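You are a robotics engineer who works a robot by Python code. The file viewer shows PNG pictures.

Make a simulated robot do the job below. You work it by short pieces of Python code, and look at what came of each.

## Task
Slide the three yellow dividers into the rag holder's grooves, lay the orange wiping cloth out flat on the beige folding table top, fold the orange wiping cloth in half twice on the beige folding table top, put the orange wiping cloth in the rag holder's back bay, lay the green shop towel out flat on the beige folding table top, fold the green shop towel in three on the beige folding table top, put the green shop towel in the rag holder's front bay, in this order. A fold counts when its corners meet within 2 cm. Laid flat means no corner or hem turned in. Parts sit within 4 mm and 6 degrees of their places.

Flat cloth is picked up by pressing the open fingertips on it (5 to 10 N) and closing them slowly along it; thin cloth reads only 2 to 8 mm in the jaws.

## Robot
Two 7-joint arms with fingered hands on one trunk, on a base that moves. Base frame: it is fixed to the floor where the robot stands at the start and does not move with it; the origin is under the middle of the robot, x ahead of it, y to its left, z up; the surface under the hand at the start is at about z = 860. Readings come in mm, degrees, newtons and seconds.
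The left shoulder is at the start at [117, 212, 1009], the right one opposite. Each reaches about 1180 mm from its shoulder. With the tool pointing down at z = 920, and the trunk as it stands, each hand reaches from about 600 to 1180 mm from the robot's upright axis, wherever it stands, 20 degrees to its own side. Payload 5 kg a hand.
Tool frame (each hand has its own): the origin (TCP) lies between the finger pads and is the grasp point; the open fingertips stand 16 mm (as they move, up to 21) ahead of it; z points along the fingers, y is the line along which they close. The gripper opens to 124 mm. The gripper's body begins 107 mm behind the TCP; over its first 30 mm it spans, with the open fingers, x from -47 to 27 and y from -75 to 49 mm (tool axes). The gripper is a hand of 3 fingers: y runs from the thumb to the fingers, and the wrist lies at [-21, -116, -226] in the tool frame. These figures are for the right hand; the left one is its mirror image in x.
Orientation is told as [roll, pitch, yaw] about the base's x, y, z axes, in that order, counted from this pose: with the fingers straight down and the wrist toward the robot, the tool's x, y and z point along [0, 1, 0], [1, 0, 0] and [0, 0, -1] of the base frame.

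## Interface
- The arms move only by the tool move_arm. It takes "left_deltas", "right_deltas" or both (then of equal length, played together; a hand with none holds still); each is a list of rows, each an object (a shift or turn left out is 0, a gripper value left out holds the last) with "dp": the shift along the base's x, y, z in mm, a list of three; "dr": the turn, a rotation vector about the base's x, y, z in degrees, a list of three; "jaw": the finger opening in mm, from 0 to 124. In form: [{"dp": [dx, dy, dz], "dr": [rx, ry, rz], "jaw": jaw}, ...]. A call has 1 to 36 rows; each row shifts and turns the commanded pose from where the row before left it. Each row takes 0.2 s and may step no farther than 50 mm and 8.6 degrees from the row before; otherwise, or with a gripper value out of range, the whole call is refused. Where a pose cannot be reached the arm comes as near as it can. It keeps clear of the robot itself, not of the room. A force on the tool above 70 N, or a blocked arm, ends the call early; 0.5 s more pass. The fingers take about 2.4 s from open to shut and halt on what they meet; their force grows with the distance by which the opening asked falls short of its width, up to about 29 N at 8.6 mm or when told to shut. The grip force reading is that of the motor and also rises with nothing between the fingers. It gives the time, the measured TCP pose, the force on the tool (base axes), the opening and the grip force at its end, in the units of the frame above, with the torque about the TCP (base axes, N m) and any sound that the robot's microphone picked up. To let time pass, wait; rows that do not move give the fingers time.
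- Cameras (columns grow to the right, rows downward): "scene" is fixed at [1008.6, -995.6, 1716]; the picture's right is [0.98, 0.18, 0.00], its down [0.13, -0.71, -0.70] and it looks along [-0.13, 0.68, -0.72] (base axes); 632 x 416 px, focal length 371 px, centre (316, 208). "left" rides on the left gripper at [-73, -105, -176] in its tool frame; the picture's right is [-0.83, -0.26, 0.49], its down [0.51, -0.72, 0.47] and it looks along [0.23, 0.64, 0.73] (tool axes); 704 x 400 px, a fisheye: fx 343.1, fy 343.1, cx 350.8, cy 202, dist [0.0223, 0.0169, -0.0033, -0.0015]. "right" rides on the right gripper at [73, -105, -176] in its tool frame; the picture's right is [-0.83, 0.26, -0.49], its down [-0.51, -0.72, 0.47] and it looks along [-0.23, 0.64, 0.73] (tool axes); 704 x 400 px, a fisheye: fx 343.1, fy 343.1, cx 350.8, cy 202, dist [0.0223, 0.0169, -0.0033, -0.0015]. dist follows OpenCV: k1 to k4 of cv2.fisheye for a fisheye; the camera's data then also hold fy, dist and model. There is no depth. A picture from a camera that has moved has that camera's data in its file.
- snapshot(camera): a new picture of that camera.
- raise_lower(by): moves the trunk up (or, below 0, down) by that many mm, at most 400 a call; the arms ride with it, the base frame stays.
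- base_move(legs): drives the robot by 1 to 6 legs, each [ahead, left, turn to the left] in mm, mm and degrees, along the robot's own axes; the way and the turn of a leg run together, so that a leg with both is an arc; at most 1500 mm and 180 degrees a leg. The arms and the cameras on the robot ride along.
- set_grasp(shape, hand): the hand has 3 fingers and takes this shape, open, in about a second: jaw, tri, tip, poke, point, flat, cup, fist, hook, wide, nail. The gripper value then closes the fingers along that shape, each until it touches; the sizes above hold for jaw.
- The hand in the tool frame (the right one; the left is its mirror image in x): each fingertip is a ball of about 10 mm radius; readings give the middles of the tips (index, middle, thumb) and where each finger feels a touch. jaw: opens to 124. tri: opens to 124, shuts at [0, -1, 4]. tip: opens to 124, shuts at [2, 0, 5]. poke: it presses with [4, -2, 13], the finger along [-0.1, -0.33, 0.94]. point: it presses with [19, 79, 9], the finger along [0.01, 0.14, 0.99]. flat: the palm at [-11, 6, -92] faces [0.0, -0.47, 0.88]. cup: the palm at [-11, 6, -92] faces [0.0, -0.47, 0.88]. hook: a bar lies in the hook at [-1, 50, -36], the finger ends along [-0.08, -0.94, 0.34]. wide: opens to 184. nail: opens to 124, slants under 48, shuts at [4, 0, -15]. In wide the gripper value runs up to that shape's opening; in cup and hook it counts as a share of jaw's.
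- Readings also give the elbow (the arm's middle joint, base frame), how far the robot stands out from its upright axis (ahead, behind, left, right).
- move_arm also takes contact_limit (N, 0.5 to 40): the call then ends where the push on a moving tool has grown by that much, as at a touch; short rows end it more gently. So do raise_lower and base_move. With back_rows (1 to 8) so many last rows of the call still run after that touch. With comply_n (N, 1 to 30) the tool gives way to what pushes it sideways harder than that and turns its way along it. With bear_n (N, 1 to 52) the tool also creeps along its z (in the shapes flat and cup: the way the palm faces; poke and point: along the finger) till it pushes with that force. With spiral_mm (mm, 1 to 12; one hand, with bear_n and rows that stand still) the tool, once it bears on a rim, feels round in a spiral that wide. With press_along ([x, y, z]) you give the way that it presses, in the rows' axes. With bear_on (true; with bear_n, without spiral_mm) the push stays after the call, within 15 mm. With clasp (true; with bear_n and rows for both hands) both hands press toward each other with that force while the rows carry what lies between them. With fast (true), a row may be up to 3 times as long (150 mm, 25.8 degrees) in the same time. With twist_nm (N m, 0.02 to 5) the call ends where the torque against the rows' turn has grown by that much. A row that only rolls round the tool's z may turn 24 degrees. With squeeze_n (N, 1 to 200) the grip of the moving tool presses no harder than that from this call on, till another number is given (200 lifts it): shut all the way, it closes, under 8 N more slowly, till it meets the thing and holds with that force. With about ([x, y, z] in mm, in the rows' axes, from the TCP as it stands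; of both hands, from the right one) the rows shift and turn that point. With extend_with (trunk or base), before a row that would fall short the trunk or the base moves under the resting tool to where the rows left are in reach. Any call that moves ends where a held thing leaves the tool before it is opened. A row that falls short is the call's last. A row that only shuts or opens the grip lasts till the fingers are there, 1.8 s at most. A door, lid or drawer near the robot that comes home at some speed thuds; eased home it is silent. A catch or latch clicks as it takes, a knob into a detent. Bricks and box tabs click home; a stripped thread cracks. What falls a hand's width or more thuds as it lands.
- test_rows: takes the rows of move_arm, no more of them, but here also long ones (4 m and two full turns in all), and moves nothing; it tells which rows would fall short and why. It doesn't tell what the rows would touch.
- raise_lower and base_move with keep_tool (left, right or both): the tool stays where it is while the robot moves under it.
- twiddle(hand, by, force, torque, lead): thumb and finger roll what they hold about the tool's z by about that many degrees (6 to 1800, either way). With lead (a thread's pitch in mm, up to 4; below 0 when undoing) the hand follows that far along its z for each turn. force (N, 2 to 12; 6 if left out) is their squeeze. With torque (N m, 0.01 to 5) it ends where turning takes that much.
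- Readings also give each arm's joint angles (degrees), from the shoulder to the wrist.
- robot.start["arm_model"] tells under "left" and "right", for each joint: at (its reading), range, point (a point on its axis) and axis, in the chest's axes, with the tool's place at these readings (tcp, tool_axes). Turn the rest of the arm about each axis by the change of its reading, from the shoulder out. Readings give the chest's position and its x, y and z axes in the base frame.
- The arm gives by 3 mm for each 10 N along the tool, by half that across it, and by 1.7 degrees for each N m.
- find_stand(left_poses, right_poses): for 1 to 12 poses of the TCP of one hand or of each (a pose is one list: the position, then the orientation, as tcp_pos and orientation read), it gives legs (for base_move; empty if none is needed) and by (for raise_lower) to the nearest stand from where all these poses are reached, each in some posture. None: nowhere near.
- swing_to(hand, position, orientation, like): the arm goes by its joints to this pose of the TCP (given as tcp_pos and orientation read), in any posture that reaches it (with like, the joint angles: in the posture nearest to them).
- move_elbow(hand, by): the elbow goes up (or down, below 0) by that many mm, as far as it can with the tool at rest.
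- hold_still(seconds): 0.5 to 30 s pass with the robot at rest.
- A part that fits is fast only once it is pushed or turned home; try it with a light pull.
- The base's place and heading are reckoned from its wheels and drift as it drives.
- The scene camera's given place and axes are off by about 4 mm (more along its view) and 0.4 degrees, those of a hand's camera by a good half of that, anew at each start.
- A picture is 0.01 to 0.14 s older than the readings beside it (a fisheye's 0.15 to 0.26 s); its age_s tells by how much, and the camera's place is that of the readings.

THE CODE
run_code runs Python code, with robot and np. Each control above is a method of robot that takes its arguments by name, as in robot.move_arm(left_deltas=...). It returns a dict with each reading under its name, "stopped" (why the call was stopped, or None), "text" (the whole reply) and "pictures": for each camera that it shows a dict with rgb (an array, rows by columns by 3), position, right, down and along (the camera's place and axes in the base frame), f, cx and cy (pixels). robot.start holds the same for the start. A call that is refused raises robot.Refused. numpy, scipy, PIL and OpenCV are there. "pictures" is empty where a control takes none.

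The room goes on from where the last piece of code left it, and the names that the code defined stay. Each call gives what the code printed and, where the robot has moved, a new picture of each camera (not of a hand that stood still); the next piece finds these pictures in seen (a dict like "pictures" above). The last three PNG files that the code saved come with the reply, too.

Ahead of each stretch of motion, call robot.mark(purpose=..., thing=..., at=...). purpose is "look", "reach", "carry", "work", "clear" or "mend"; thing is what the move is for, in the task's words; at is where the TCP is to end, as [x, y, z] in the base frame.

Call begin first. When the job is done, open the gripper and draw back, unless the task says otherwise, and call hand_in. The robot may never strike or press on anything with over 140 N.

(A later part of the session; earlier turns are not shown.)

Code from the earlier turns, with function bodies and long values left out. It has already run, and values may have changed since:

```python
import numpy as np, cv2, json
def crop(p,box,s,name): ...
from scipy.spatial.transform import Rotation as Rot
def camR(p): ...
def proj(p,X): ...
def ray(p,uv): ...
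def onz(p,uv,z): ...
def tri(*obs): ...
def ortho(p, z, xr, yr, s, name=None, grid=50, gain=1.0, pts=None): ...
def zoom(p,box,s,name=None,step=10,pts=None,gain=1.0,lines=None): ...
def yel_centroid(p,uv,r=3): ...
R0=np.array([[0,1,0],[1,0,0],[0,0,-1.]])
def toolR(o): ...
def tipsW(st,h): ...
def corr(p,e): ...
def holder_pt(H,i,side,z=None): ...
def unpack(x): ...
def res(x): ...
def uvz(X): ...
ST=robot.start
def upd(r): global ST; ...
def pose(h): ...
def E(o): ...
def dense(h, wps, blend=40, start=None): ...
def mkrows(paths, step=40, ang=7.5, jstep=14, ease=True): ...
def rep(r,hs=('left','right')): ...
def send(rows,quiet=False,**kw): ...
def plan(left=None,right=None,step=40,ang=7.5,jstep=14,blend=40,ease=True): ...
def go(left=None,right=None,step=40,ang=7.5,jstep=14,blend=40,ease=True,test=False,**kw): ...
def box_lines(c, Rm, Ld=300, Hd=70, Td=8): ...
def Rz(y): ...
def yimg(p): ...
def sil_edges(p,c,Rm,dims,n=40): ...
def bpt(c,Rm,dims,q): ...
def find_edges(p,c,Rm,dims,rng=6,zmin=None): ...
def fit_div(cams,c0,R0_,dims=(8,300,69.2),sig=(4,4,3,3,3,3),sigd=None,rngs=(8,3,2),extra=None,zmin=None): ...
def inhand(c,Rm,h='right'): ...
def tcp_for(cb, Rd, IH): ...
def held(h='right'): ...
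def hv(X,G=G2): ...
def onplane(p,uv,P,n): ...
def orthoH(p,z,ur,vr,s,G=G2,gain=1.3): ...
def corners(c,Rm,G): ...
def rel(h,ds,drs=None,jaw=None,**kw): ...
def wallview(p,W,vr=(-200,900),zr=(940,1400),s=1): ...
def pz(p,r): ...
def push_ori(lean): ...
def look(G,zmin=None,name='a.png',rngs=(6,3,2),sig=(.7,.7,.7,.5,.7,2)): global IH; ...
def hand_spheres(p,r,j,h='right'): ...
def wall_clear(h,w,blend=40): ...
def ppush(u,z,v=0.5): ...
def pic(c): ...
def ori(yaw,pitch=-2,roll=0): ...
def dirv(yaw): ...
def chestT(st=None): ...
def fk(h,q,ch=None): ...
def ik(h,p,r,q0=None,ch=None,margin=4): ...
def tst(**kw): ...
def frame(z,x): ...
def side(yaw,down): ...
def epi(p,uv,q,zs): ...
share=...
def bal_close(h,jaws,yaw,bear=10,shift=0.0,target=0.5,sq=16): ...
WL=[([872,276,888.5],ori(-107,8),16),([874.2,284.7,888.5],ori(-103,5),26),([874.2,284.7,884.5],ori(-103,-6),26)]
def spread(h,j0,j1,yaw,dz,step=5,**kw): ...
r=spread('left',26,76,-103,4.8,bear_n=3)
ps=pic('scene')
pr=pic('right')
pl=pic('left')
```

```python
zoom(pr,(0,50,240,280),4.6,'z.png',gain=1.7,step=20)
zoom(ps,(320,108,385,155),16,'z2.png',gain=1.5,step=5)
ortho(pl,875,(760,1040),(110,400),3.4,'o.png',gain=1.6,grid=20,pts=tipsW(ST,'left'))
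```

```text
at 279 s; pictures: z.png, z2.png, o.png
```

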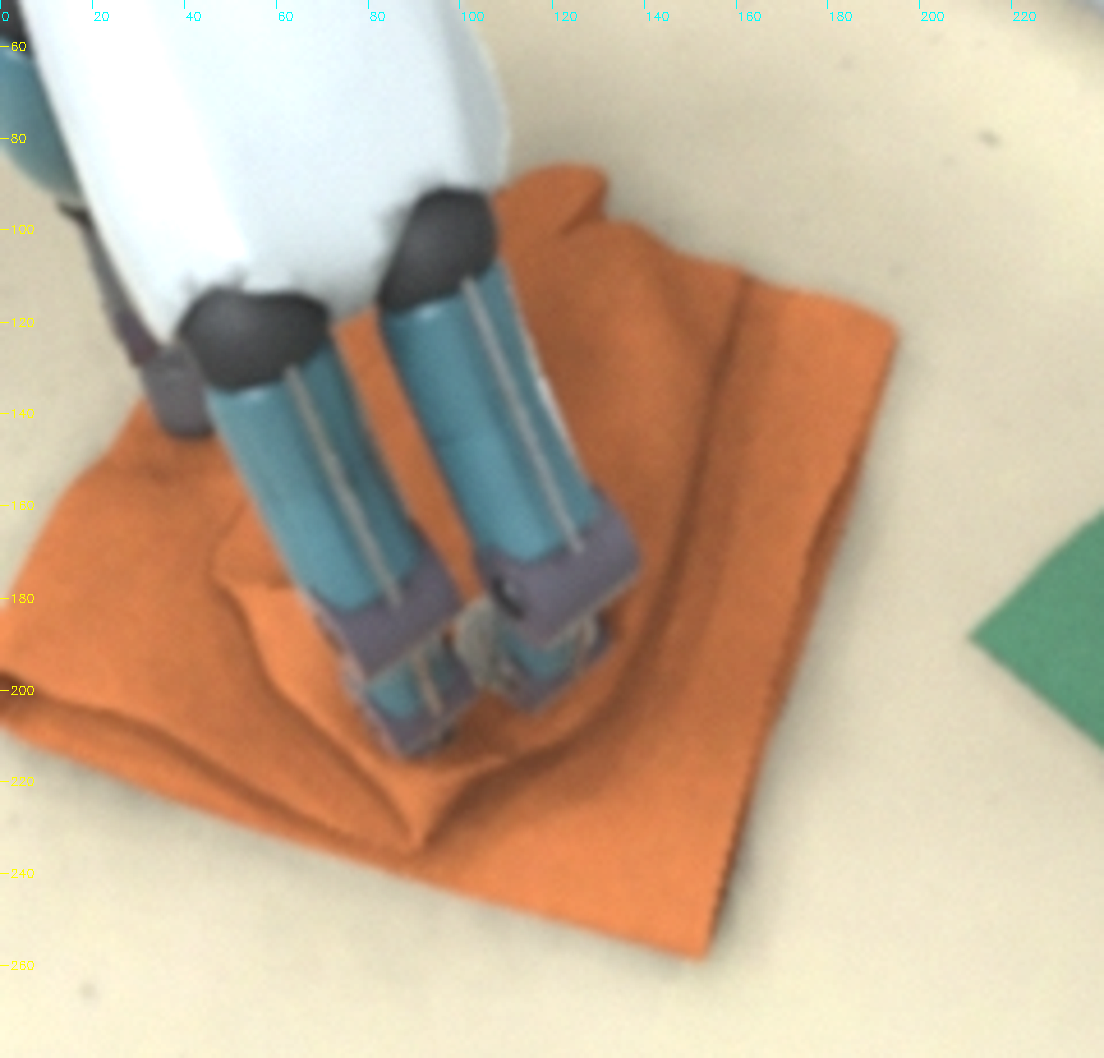

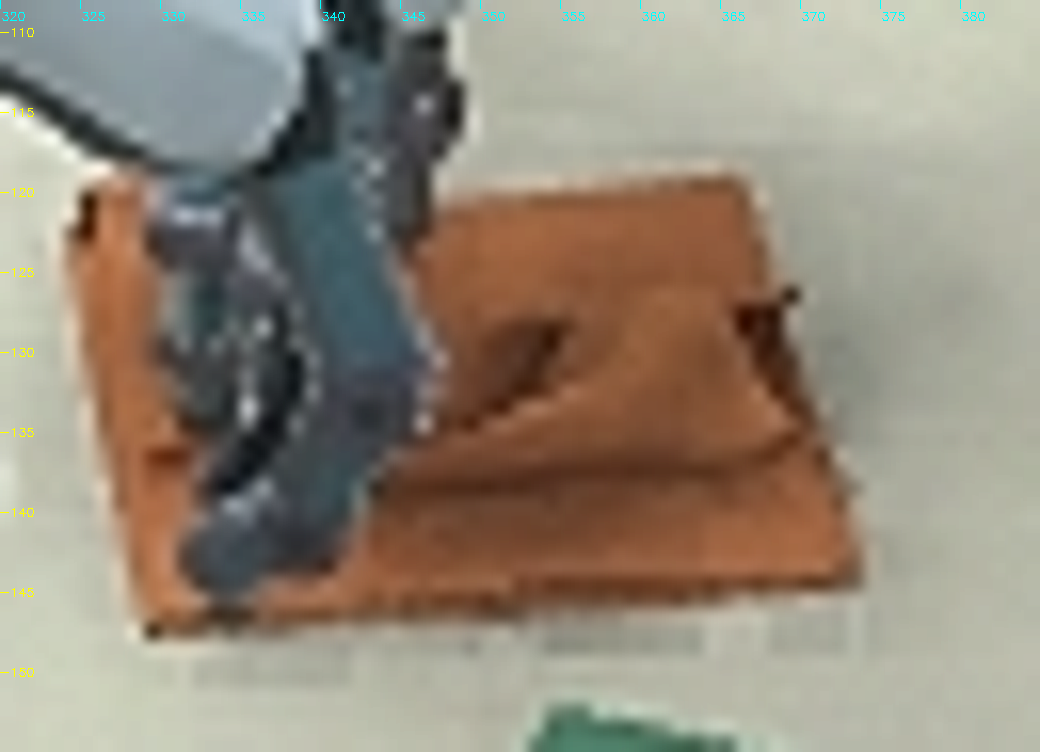

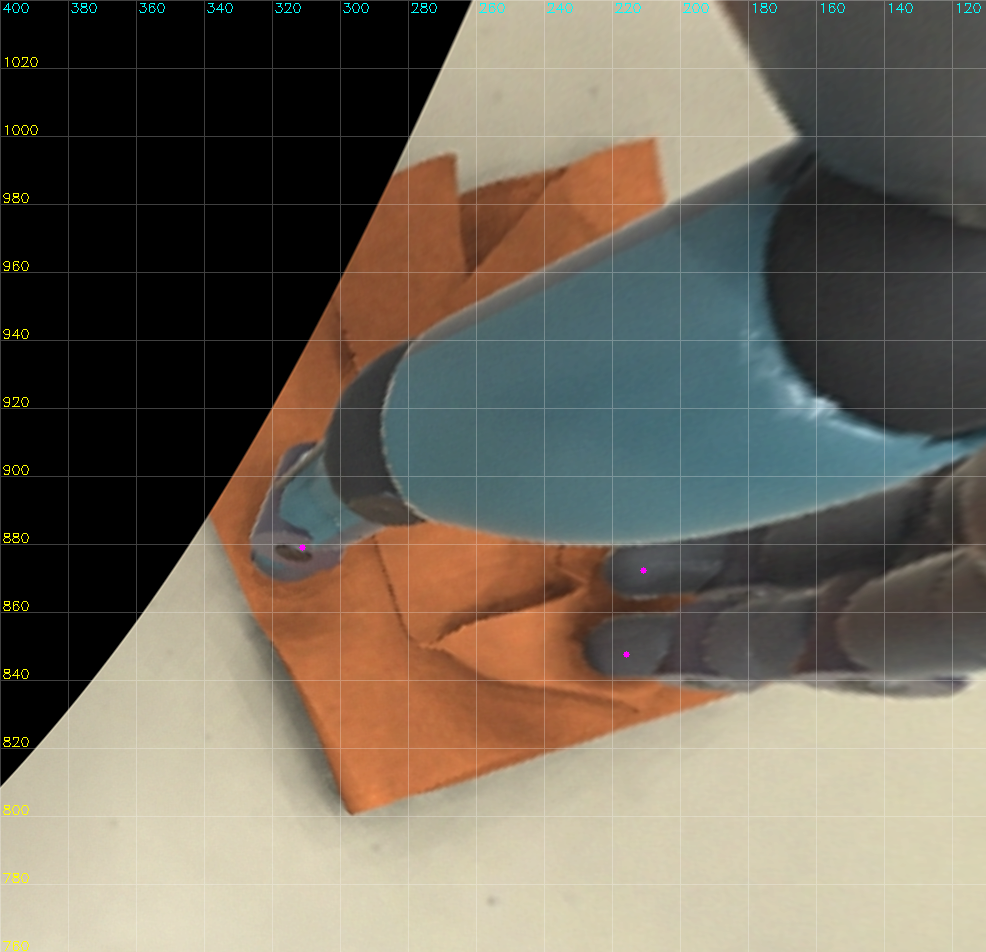

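```python
r=spread('left',78,124,-103,7.5,bear_n=3)
print(tipsW(ST,'left'),share(r))
ps=pic('scene'); pr=pic('right'); pl=pic('left')
zoom(pl,(200,130,520,400),3.5,'z2.png',gain=1.8,step=20)
zoom(pr,(0,50,240,280),4.6,'z.png',gain=1.7,step=20)
ortho(pl,875,(760,1040),(110,400),3.4,'o.png',gain=1.6,grid=20,pts=tipsW(ST,'left'))
```

```text
left [863.0, 237.7, 879.8] [0.0, -1.8, -103.1] F [0.1, -0.5, 0.4] T [-0.02, 0.0, -0.04] w 122.0 g 0.1
  | left joints allow a turn about the tool's z of: [100.0, -230.0]
[[839.9  171.53 878.19]
 [861.96 164.41 877.25]
 [879.25 307.54 875.55]] (np.float64(0.5914024312738818), np.float64(142.40960442646985), np.float64(0.4))
at 282 s; pictures: scene, left, z2.png, z.png, o.png
```

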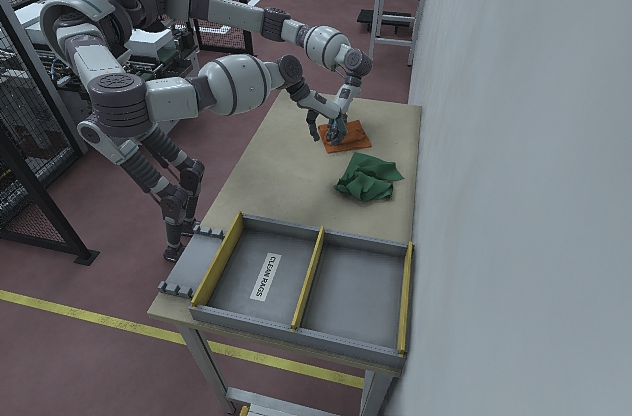

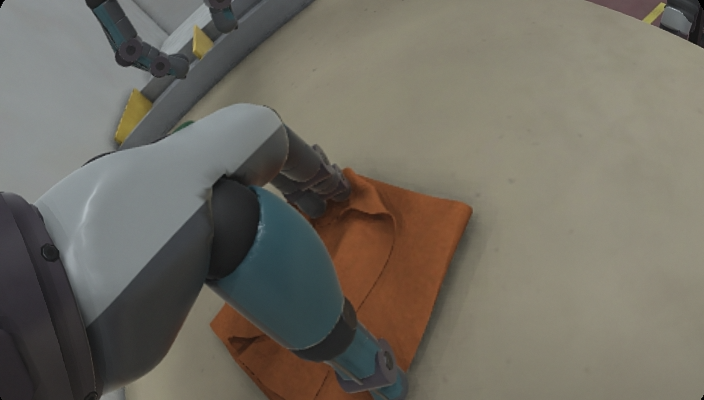

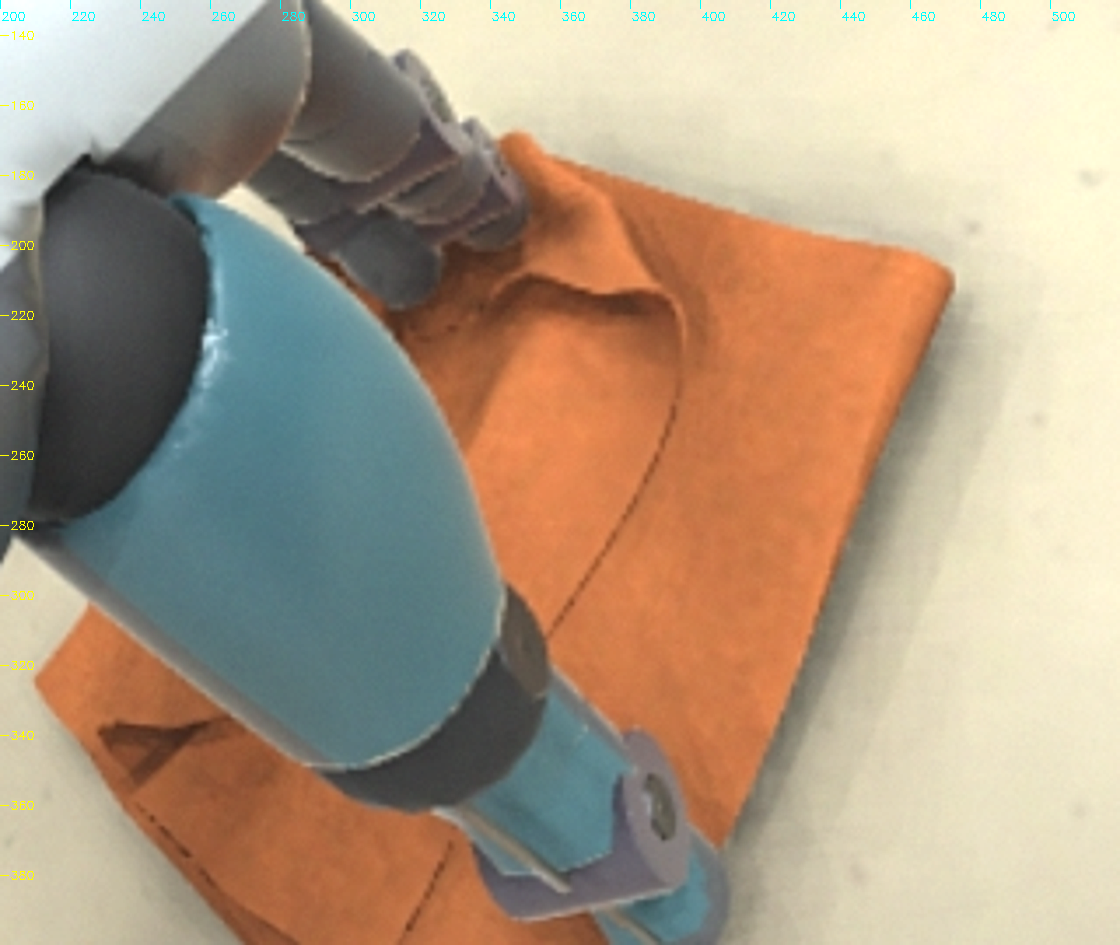

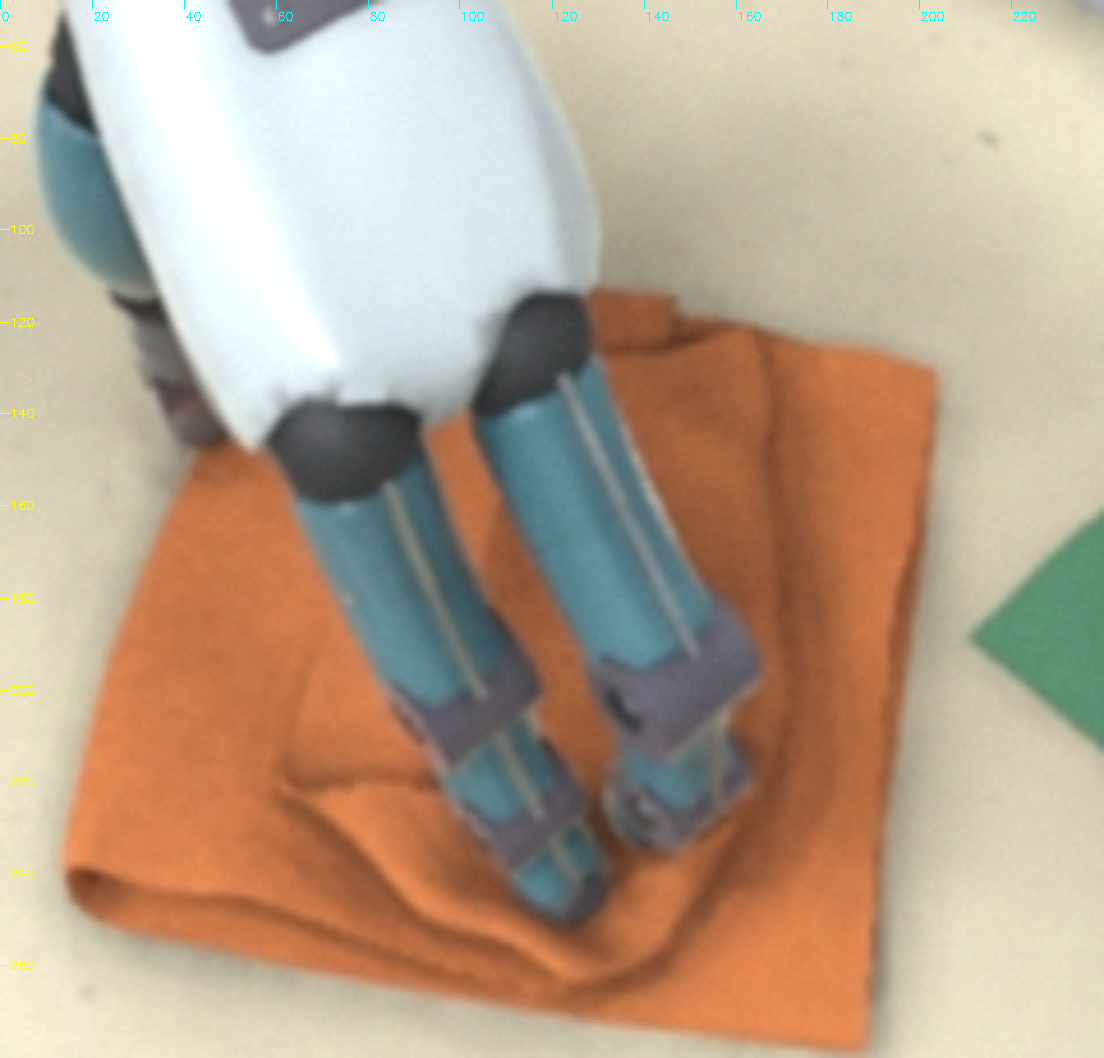

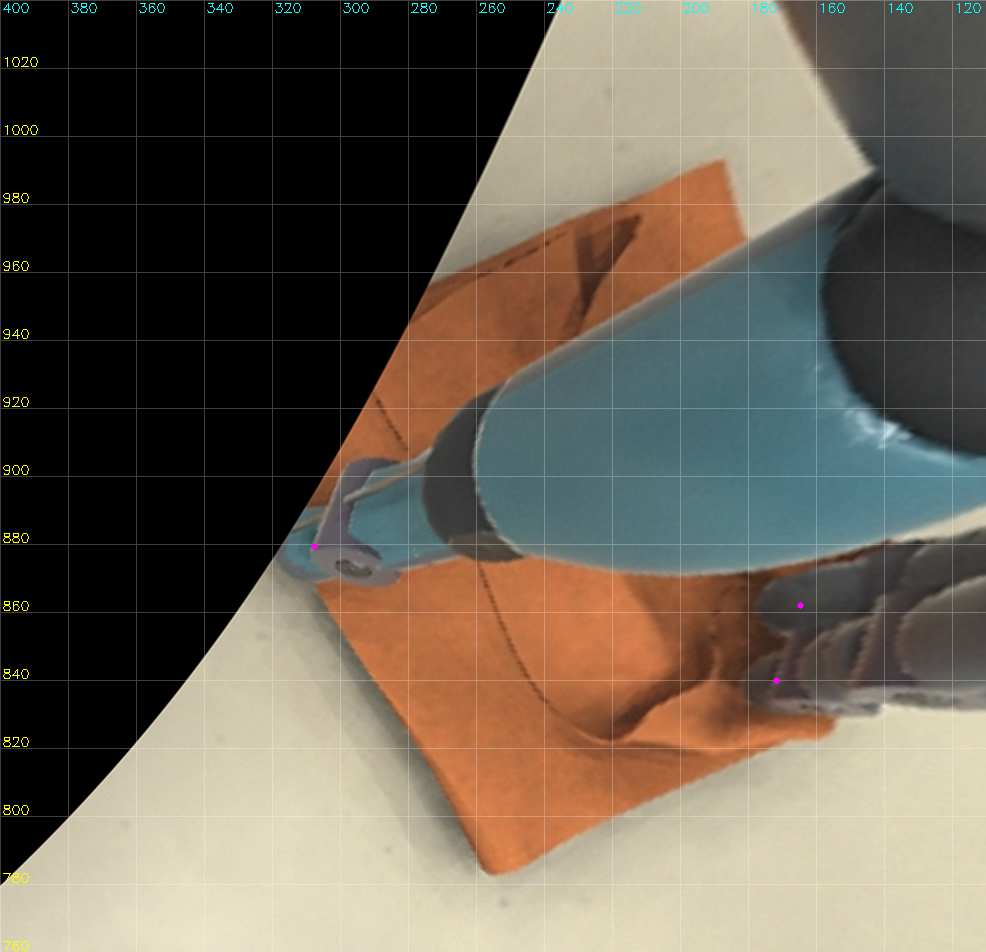

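```python
WL=[([863,240,915],ori(-100,-2),110),([870,290,945],ori(-70,-3),50),([876,300,935],ori(-60,-3),34)]
r=tst(left=WL,step=25,blend=15)
if 'every row' in r['text']:
    robot.mark(purpose='mend',thing='orange wiping cloth',at=[876,300,935])
    r=go(left=WL,step=25,blend=15)
    ps=pic('scene'); pr=pic('right'); pl=pic('left')
    zoom(pl,(280,130,560,400),4,'z2.png',gain=1.8,step=20)
    zoom(pr,(0,50,240,290),4.4,'z.png',gain=1.7,step=20)
    ortho(pl,870,(740,1040),(90,400),3.2,'o.png',gain=1.6,grid=20,pts=tipsW(ST,'left'))
```

```text
9 rows: every row is in reach
left [873.9, 300.9, 936.7] [0.1, -2.8, -60.0] F [0.9, 0.0, -0.2] T [0.02, 0.02, -0.02] w 37.3 g 2.6
  | left joints allow a turn about the tool's z of: [140.0, -190.0]
at 284 s; pictures: scene, left, z2.png, z.png, o.png
```

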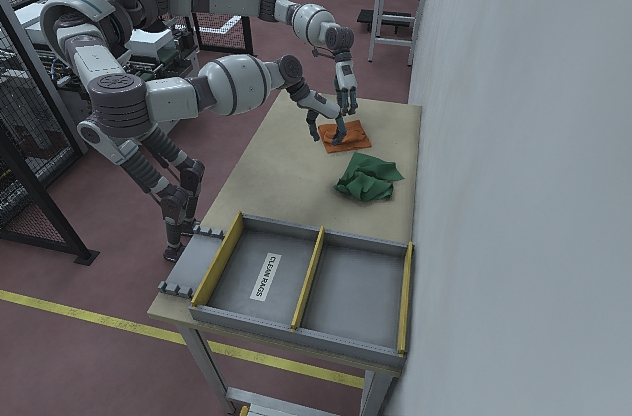

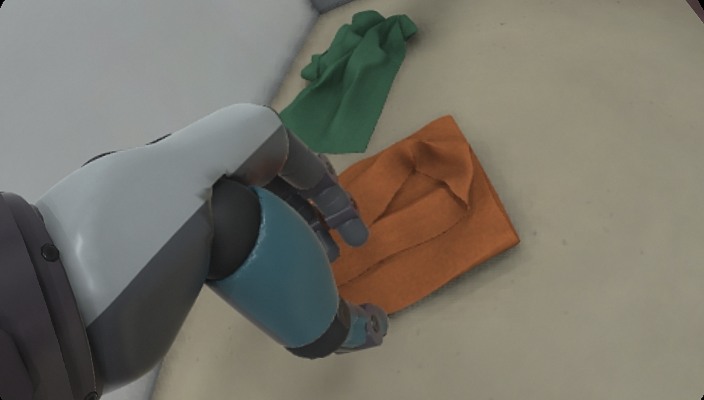

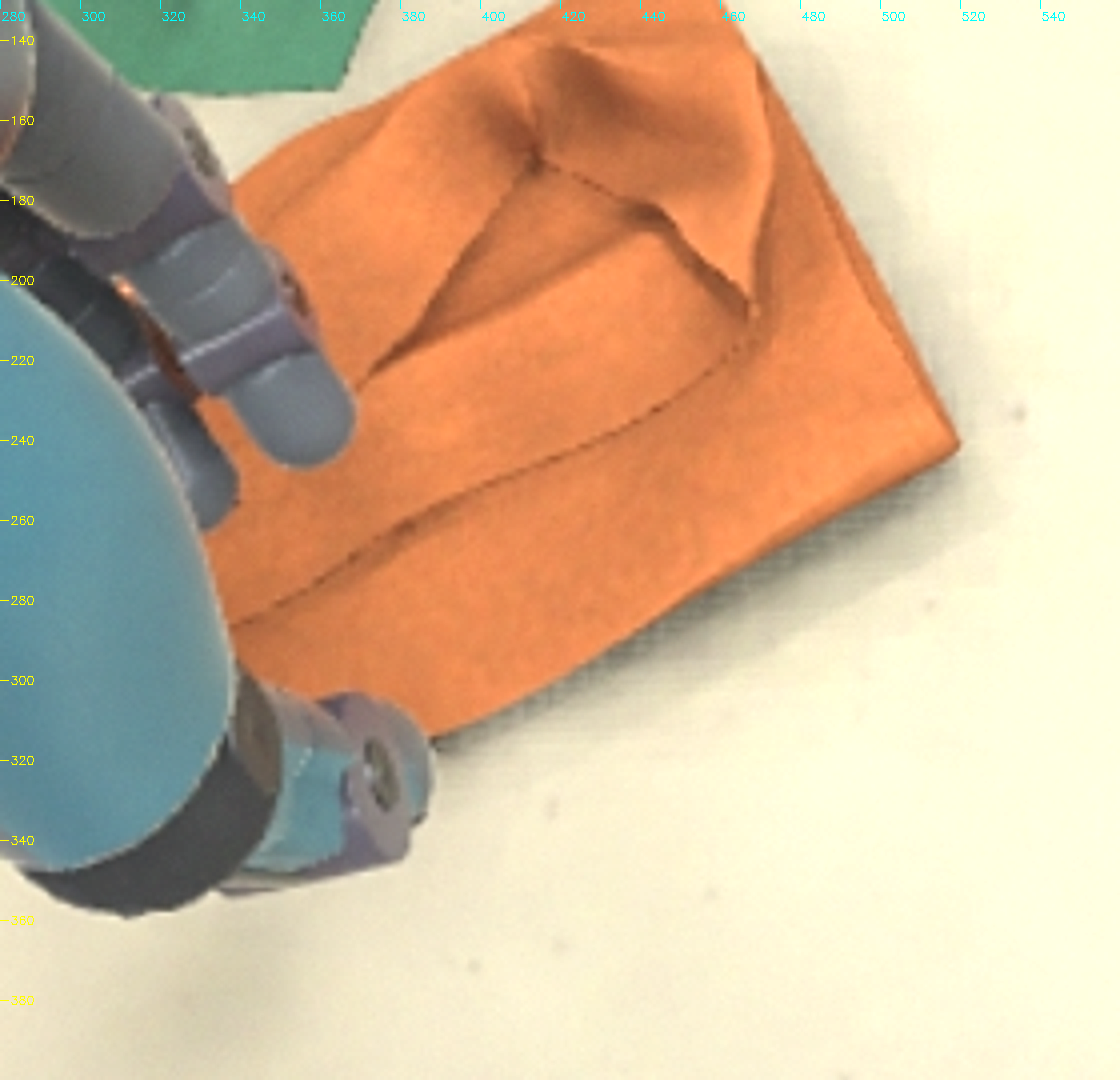

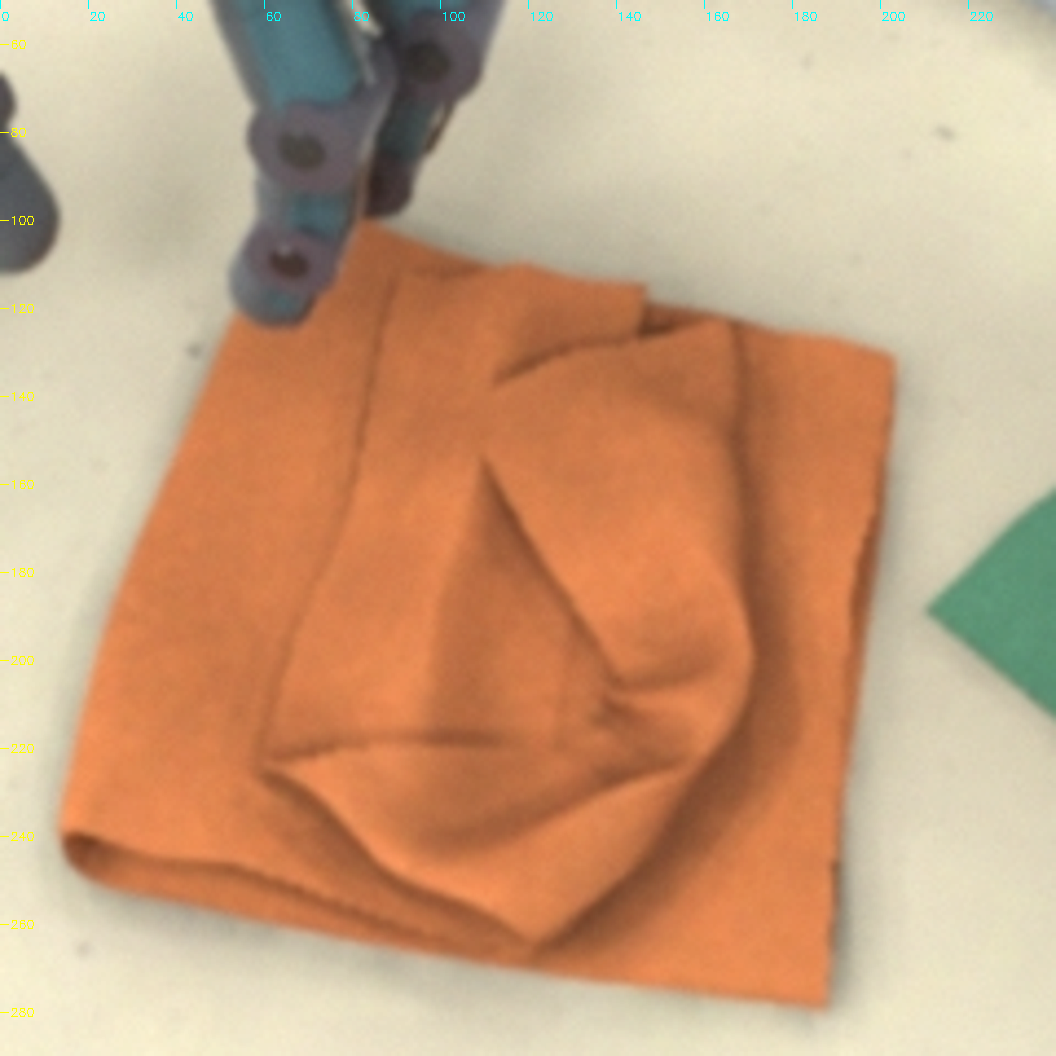

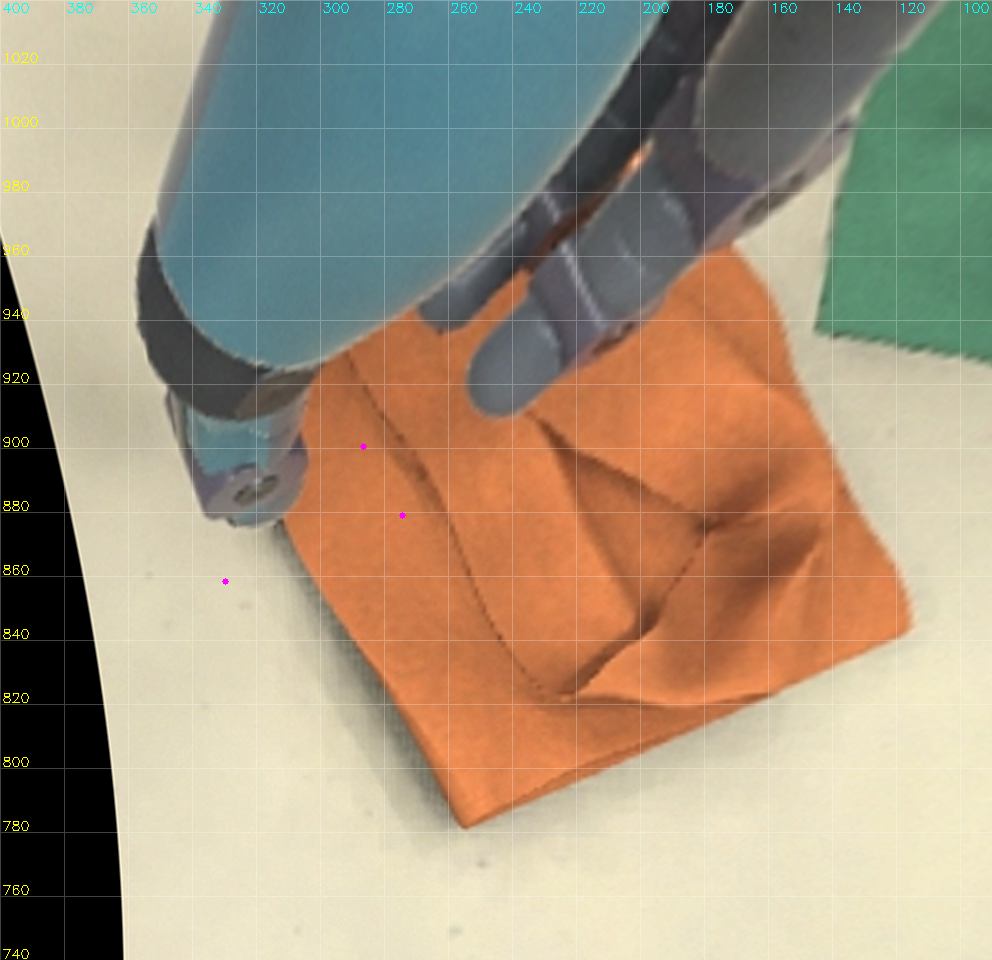

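```python
robot.mark(purpose='reach',thing='orange wiping cloth',at=[874,301,879])
r=go(left=[([874,301,884],ori(-60,-3),28)],step=15,blend=5)
r=rel('left',[[0,0,-2],[0,0,-2],[0,0,0],[0,0,0],[0,0,0]],bear_n=5); print(tipsW(ST,'left'),share(r))
ps=pic('scene'); pr=pic('right'); pl=pic('left')
zoom(pl,(280,180,500,380),5,'z2.png',gain=1.8,step=20)
zoom(pr,(0,50,240,290),4.4,'z.png',gain=1.7,step=20)
```

```text
left [875.9, 300.8, 881.4] [0.2, -2.8, -60.1] F [0.0, -0.2, 0.4] T [-0.06, 0.0, 0.01] w 29.2 g 0.1
  | left joints allow a turn about the tool's z of: [140.0, -190.0]
left [874.1, 300.5, 877.1] [0.2, -2.8, -60.1] F [-0.7, 0.5, 6.1] T [0.09, 0.1, -0.02] w 27.2 g 0.0
  | left joints allow a turn about the tool's z of: [140.0, -190.0]
[[878.46 275.3  873.24]
 [900.45 288.2  873.62]
 [861.36 322.08 871.57]] (np.float64(0.17186779946560962), np.float64(49.15189403038958), np.float64(7.38))
at 287 s; pictures: scene, left, z2.png, z.png
```

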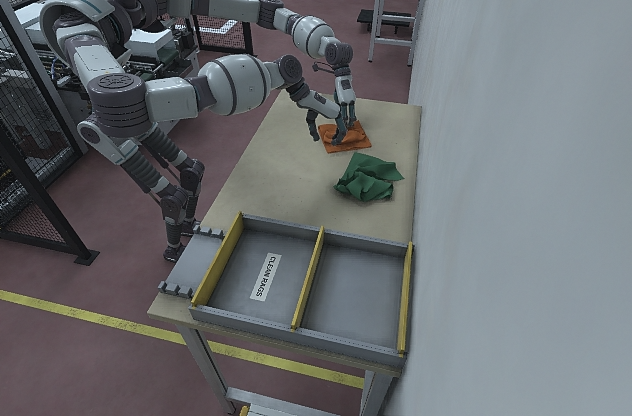

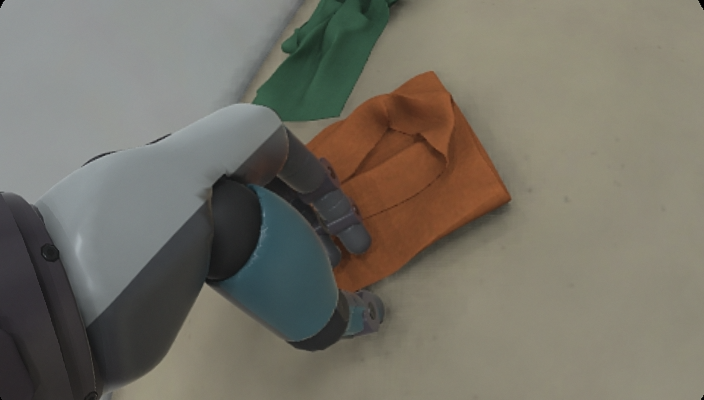

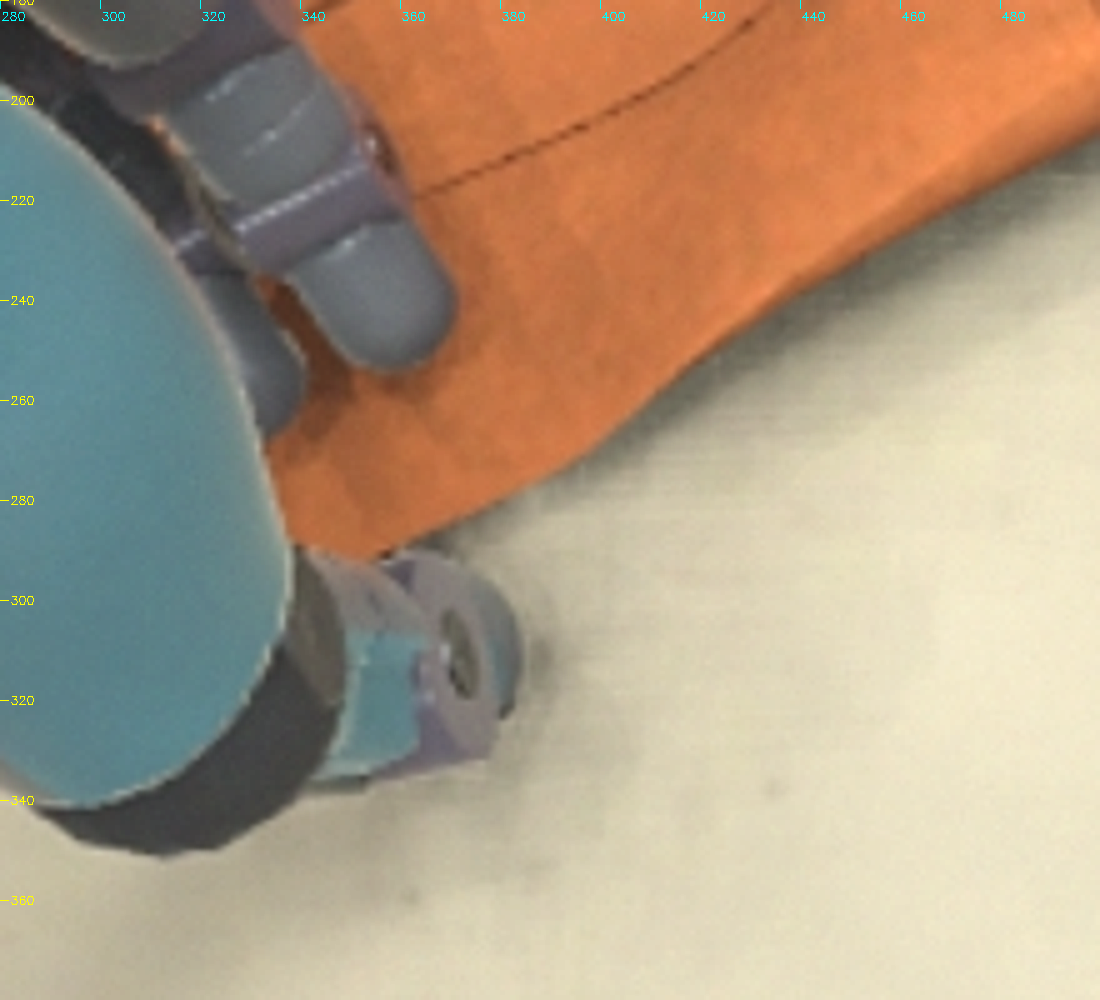

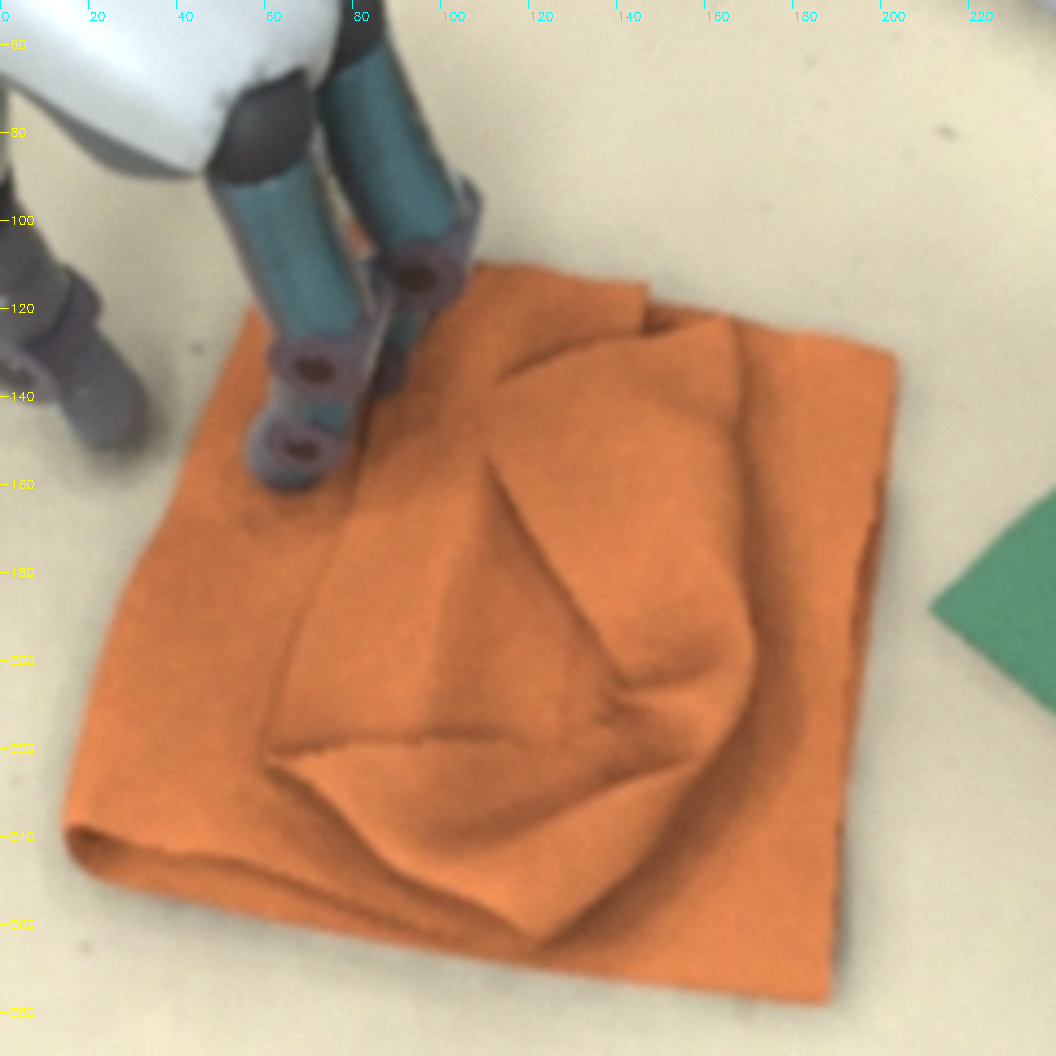

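```python
a=np.array([0.5,-0.866,0]); n=np.array([0.866,0.5,0])
robot.mark(purpose='work',thing='orange wiping cloth',at=[870,308,877])
r=rel('left',[[0,0,0]]*3+[(-1.8*a).tolist()]*5+[[0,0,0]]*3,drs=[(0.6*n).tolist(),(0.6*n).tolist()]+[[0,0,0]]*9,jaw=[27,27,27,23,19,15,10,5,0,0,0],bear_n=8,squeeze_n=18)
print(tipsW(ST,'left'),share(r))
ps=pic('scene'); pr=pic('right'); pl=pic('left')
zoom(pl,(280,180,500,380),5,'z2.png',gain=1.8,step=20)
zoom(pr,(0,50,240,290),4.4,'z.png',gain=1.7,step=20)
```

```text
left [870.1, 306.8, 878.0] [-0.1, -2.2, -59.9] F [0.5, -0.7, 6.5] T [-0.06, 0.01, 0.03] w 0.2 g 17.5
  | left joints allow a turn about the tool's z of: [140.0, -190.0]
[[864.31 299.43 873.55]
 [884.97 313.63 874.23]
 [867.58 313.13 873.64]] (np.float64(0.7971605359897703), np.float64(9.661773182713963), np.float64(7.86))
at 290 s; pictures: scene, left, z2.png, z.png
```

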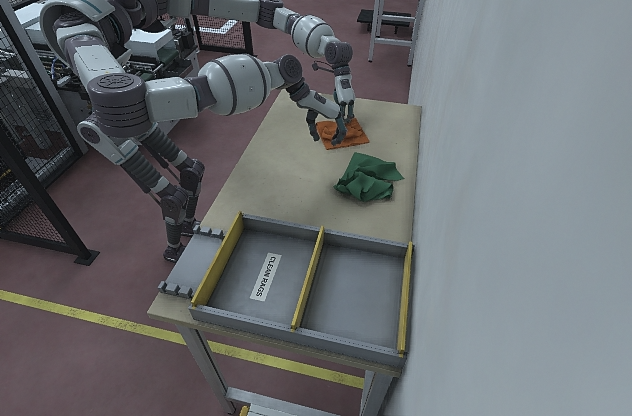

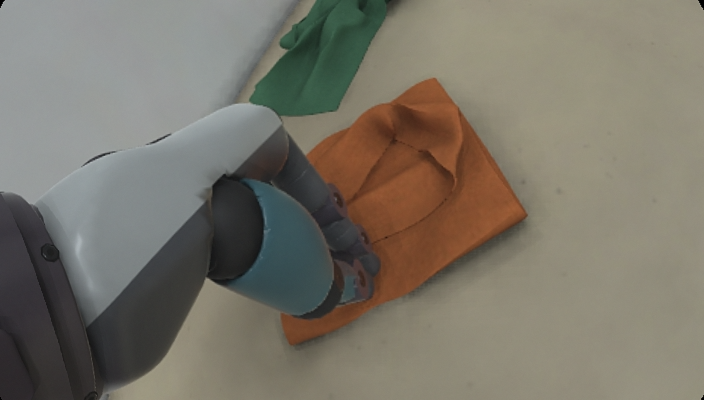

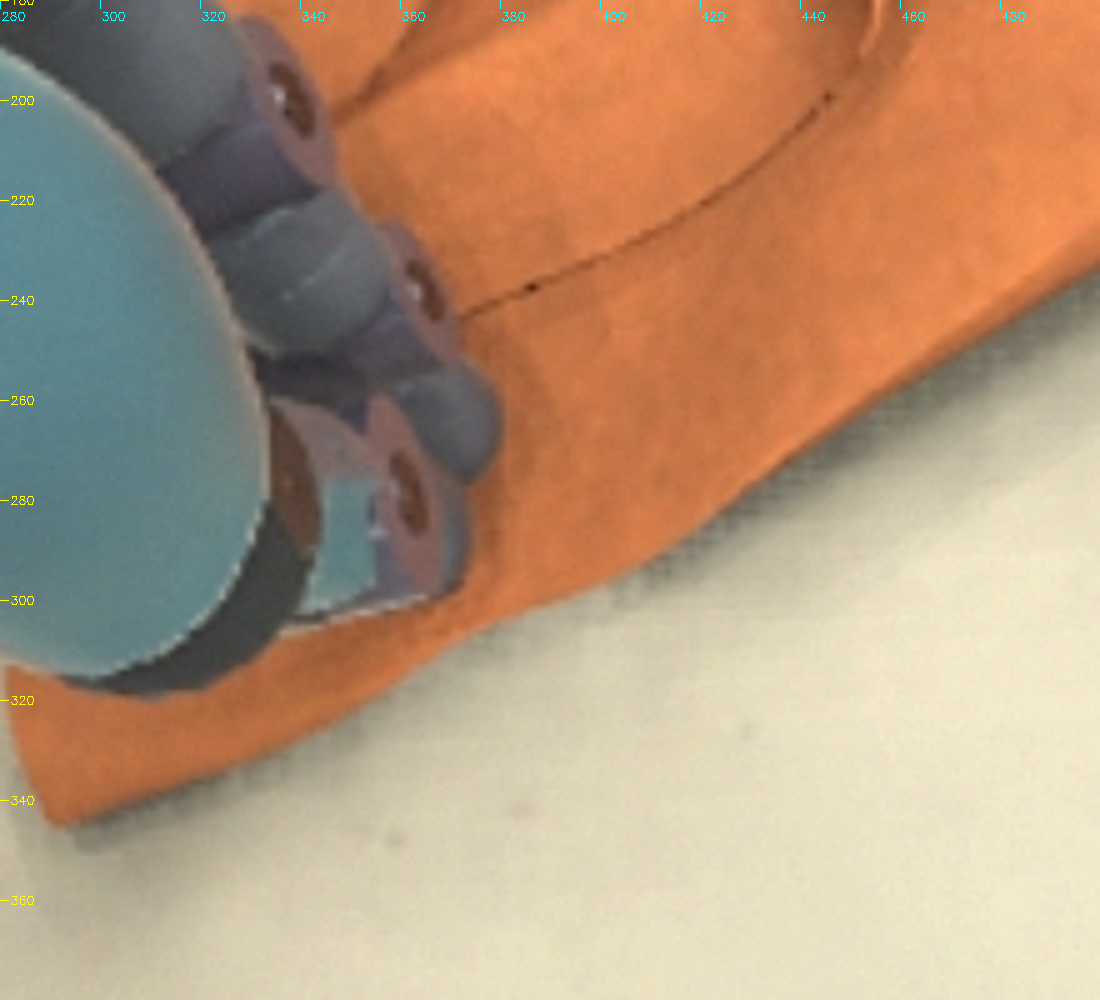

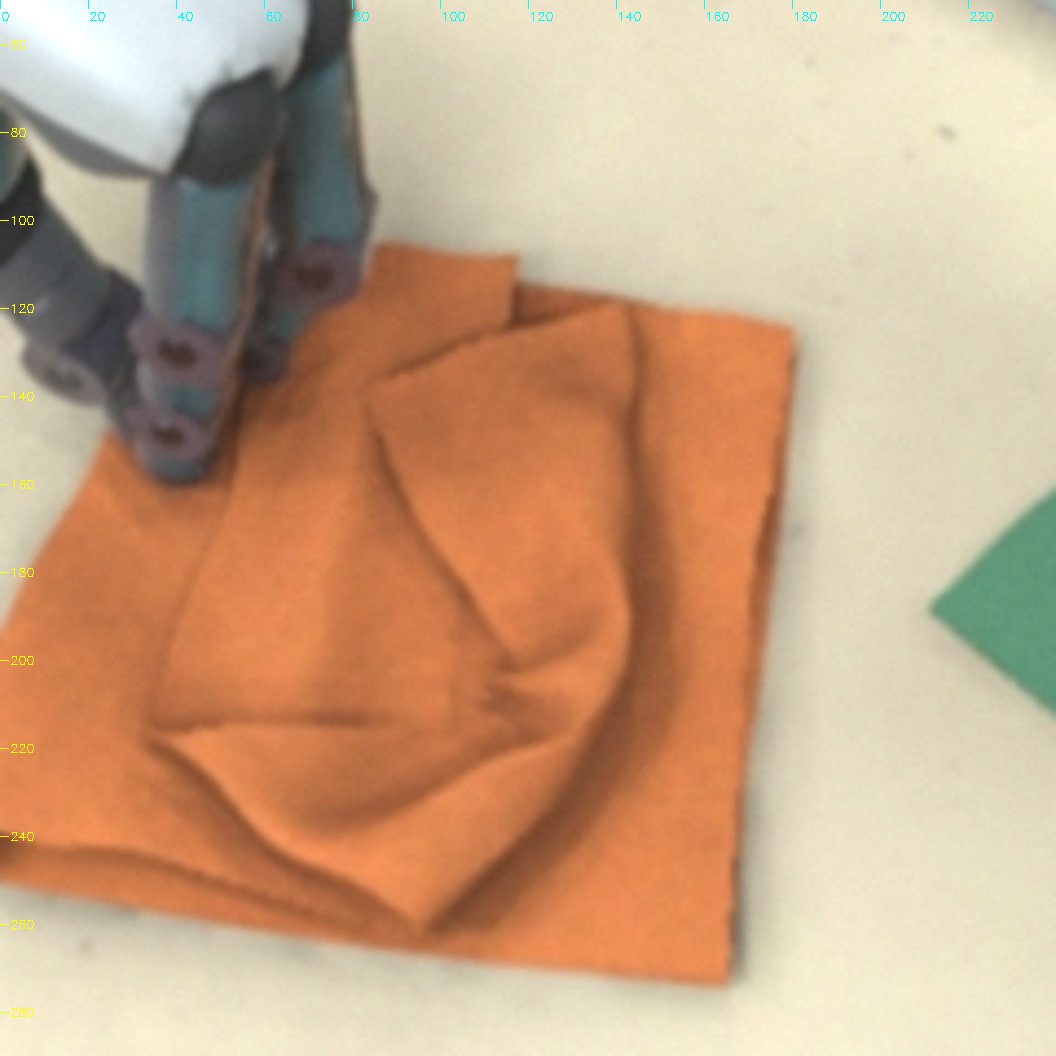

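```python
yaw=-60; a=np.array([0.5,-0.866,0]); n=np.array([0.866,0.5,0])
print(tipsW(ST,'left'))
th=np.array([868.0,314.5,874.6])
def tcp_for_thumb(th,yaw,pitch,jaw):
    Rm=ori(yaw,pitch).as_matrix()@R0
    return th-Rm@np.array([0,-(jaw/2+11),4.2])
WL=[(tcp_for_thumb(th+[0,0,1],yaw,-16,2),ori(yaw,-16),4),(tcp_for_thumb(th+[0,0,1],yaw,-14,24),ori(yaw,-14),24),(tcp_for_thumb(th+[0,0,0.5],yaw,-3,24),ori(yaw,-3),24)]
print([w[0].round(1) for w in WL])
robot.mark(purpose='mend',thing='orange wiping cloth',at=WL[-1][0].tolist())
r=go(left=WL,step=6,ang=5,jstep=7,blend=1)
r=rel('left',[[0,0,0]]*4,bear_n=8); print(tipsW(ST,'left'),share(r))
ps=pic('scene'); pr=pic('right'); pl=pic('left')
zoom(pl,(260,140,540,380),4,'z2.png',gain=1.8,step=20)
zoom(pr,(0,50,240,290),4.4,'z.png',gain=1.7,step=20)
```

```text
[[864.31 299.43 873.55]
 [884.97 313.63 874.23]
 [867.58 313.13 873.64]]
[array([873.2, 305.5, 882.9]), array([878.7, 296.1, 885.2]), array([879.4, 294.8, 880.5])]
left [879.7, 296.4, 875.6] [0.0, -2.7, -60.2] F [0.5, -0.8, 3.1] T [-0.02, -0.05, 0.0] w 22.5 g 10.5
  | left joints allow a turn about the tool's z of: [140.0, -190.0]
left [878.8, 295.8, 877.6] [0.1, -2.7, -60.2] F [1.2, -1.7, 8.9] T [-0.03, -0.01, 0.01] w 16.1 g 0.6
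  | left joints allow a turn about the tool's z of: [140.0, -190.0]
[[878.37 279.86 875.52]
 [899.51 290.04 873.94]
 [870.4  308.87 875.47]] (np.float64(0.5897931228464038), np.float64(30.261146073348982), np.float64(7.51))
at 294 s; pictures: scene, left, z2.png, z.png
```

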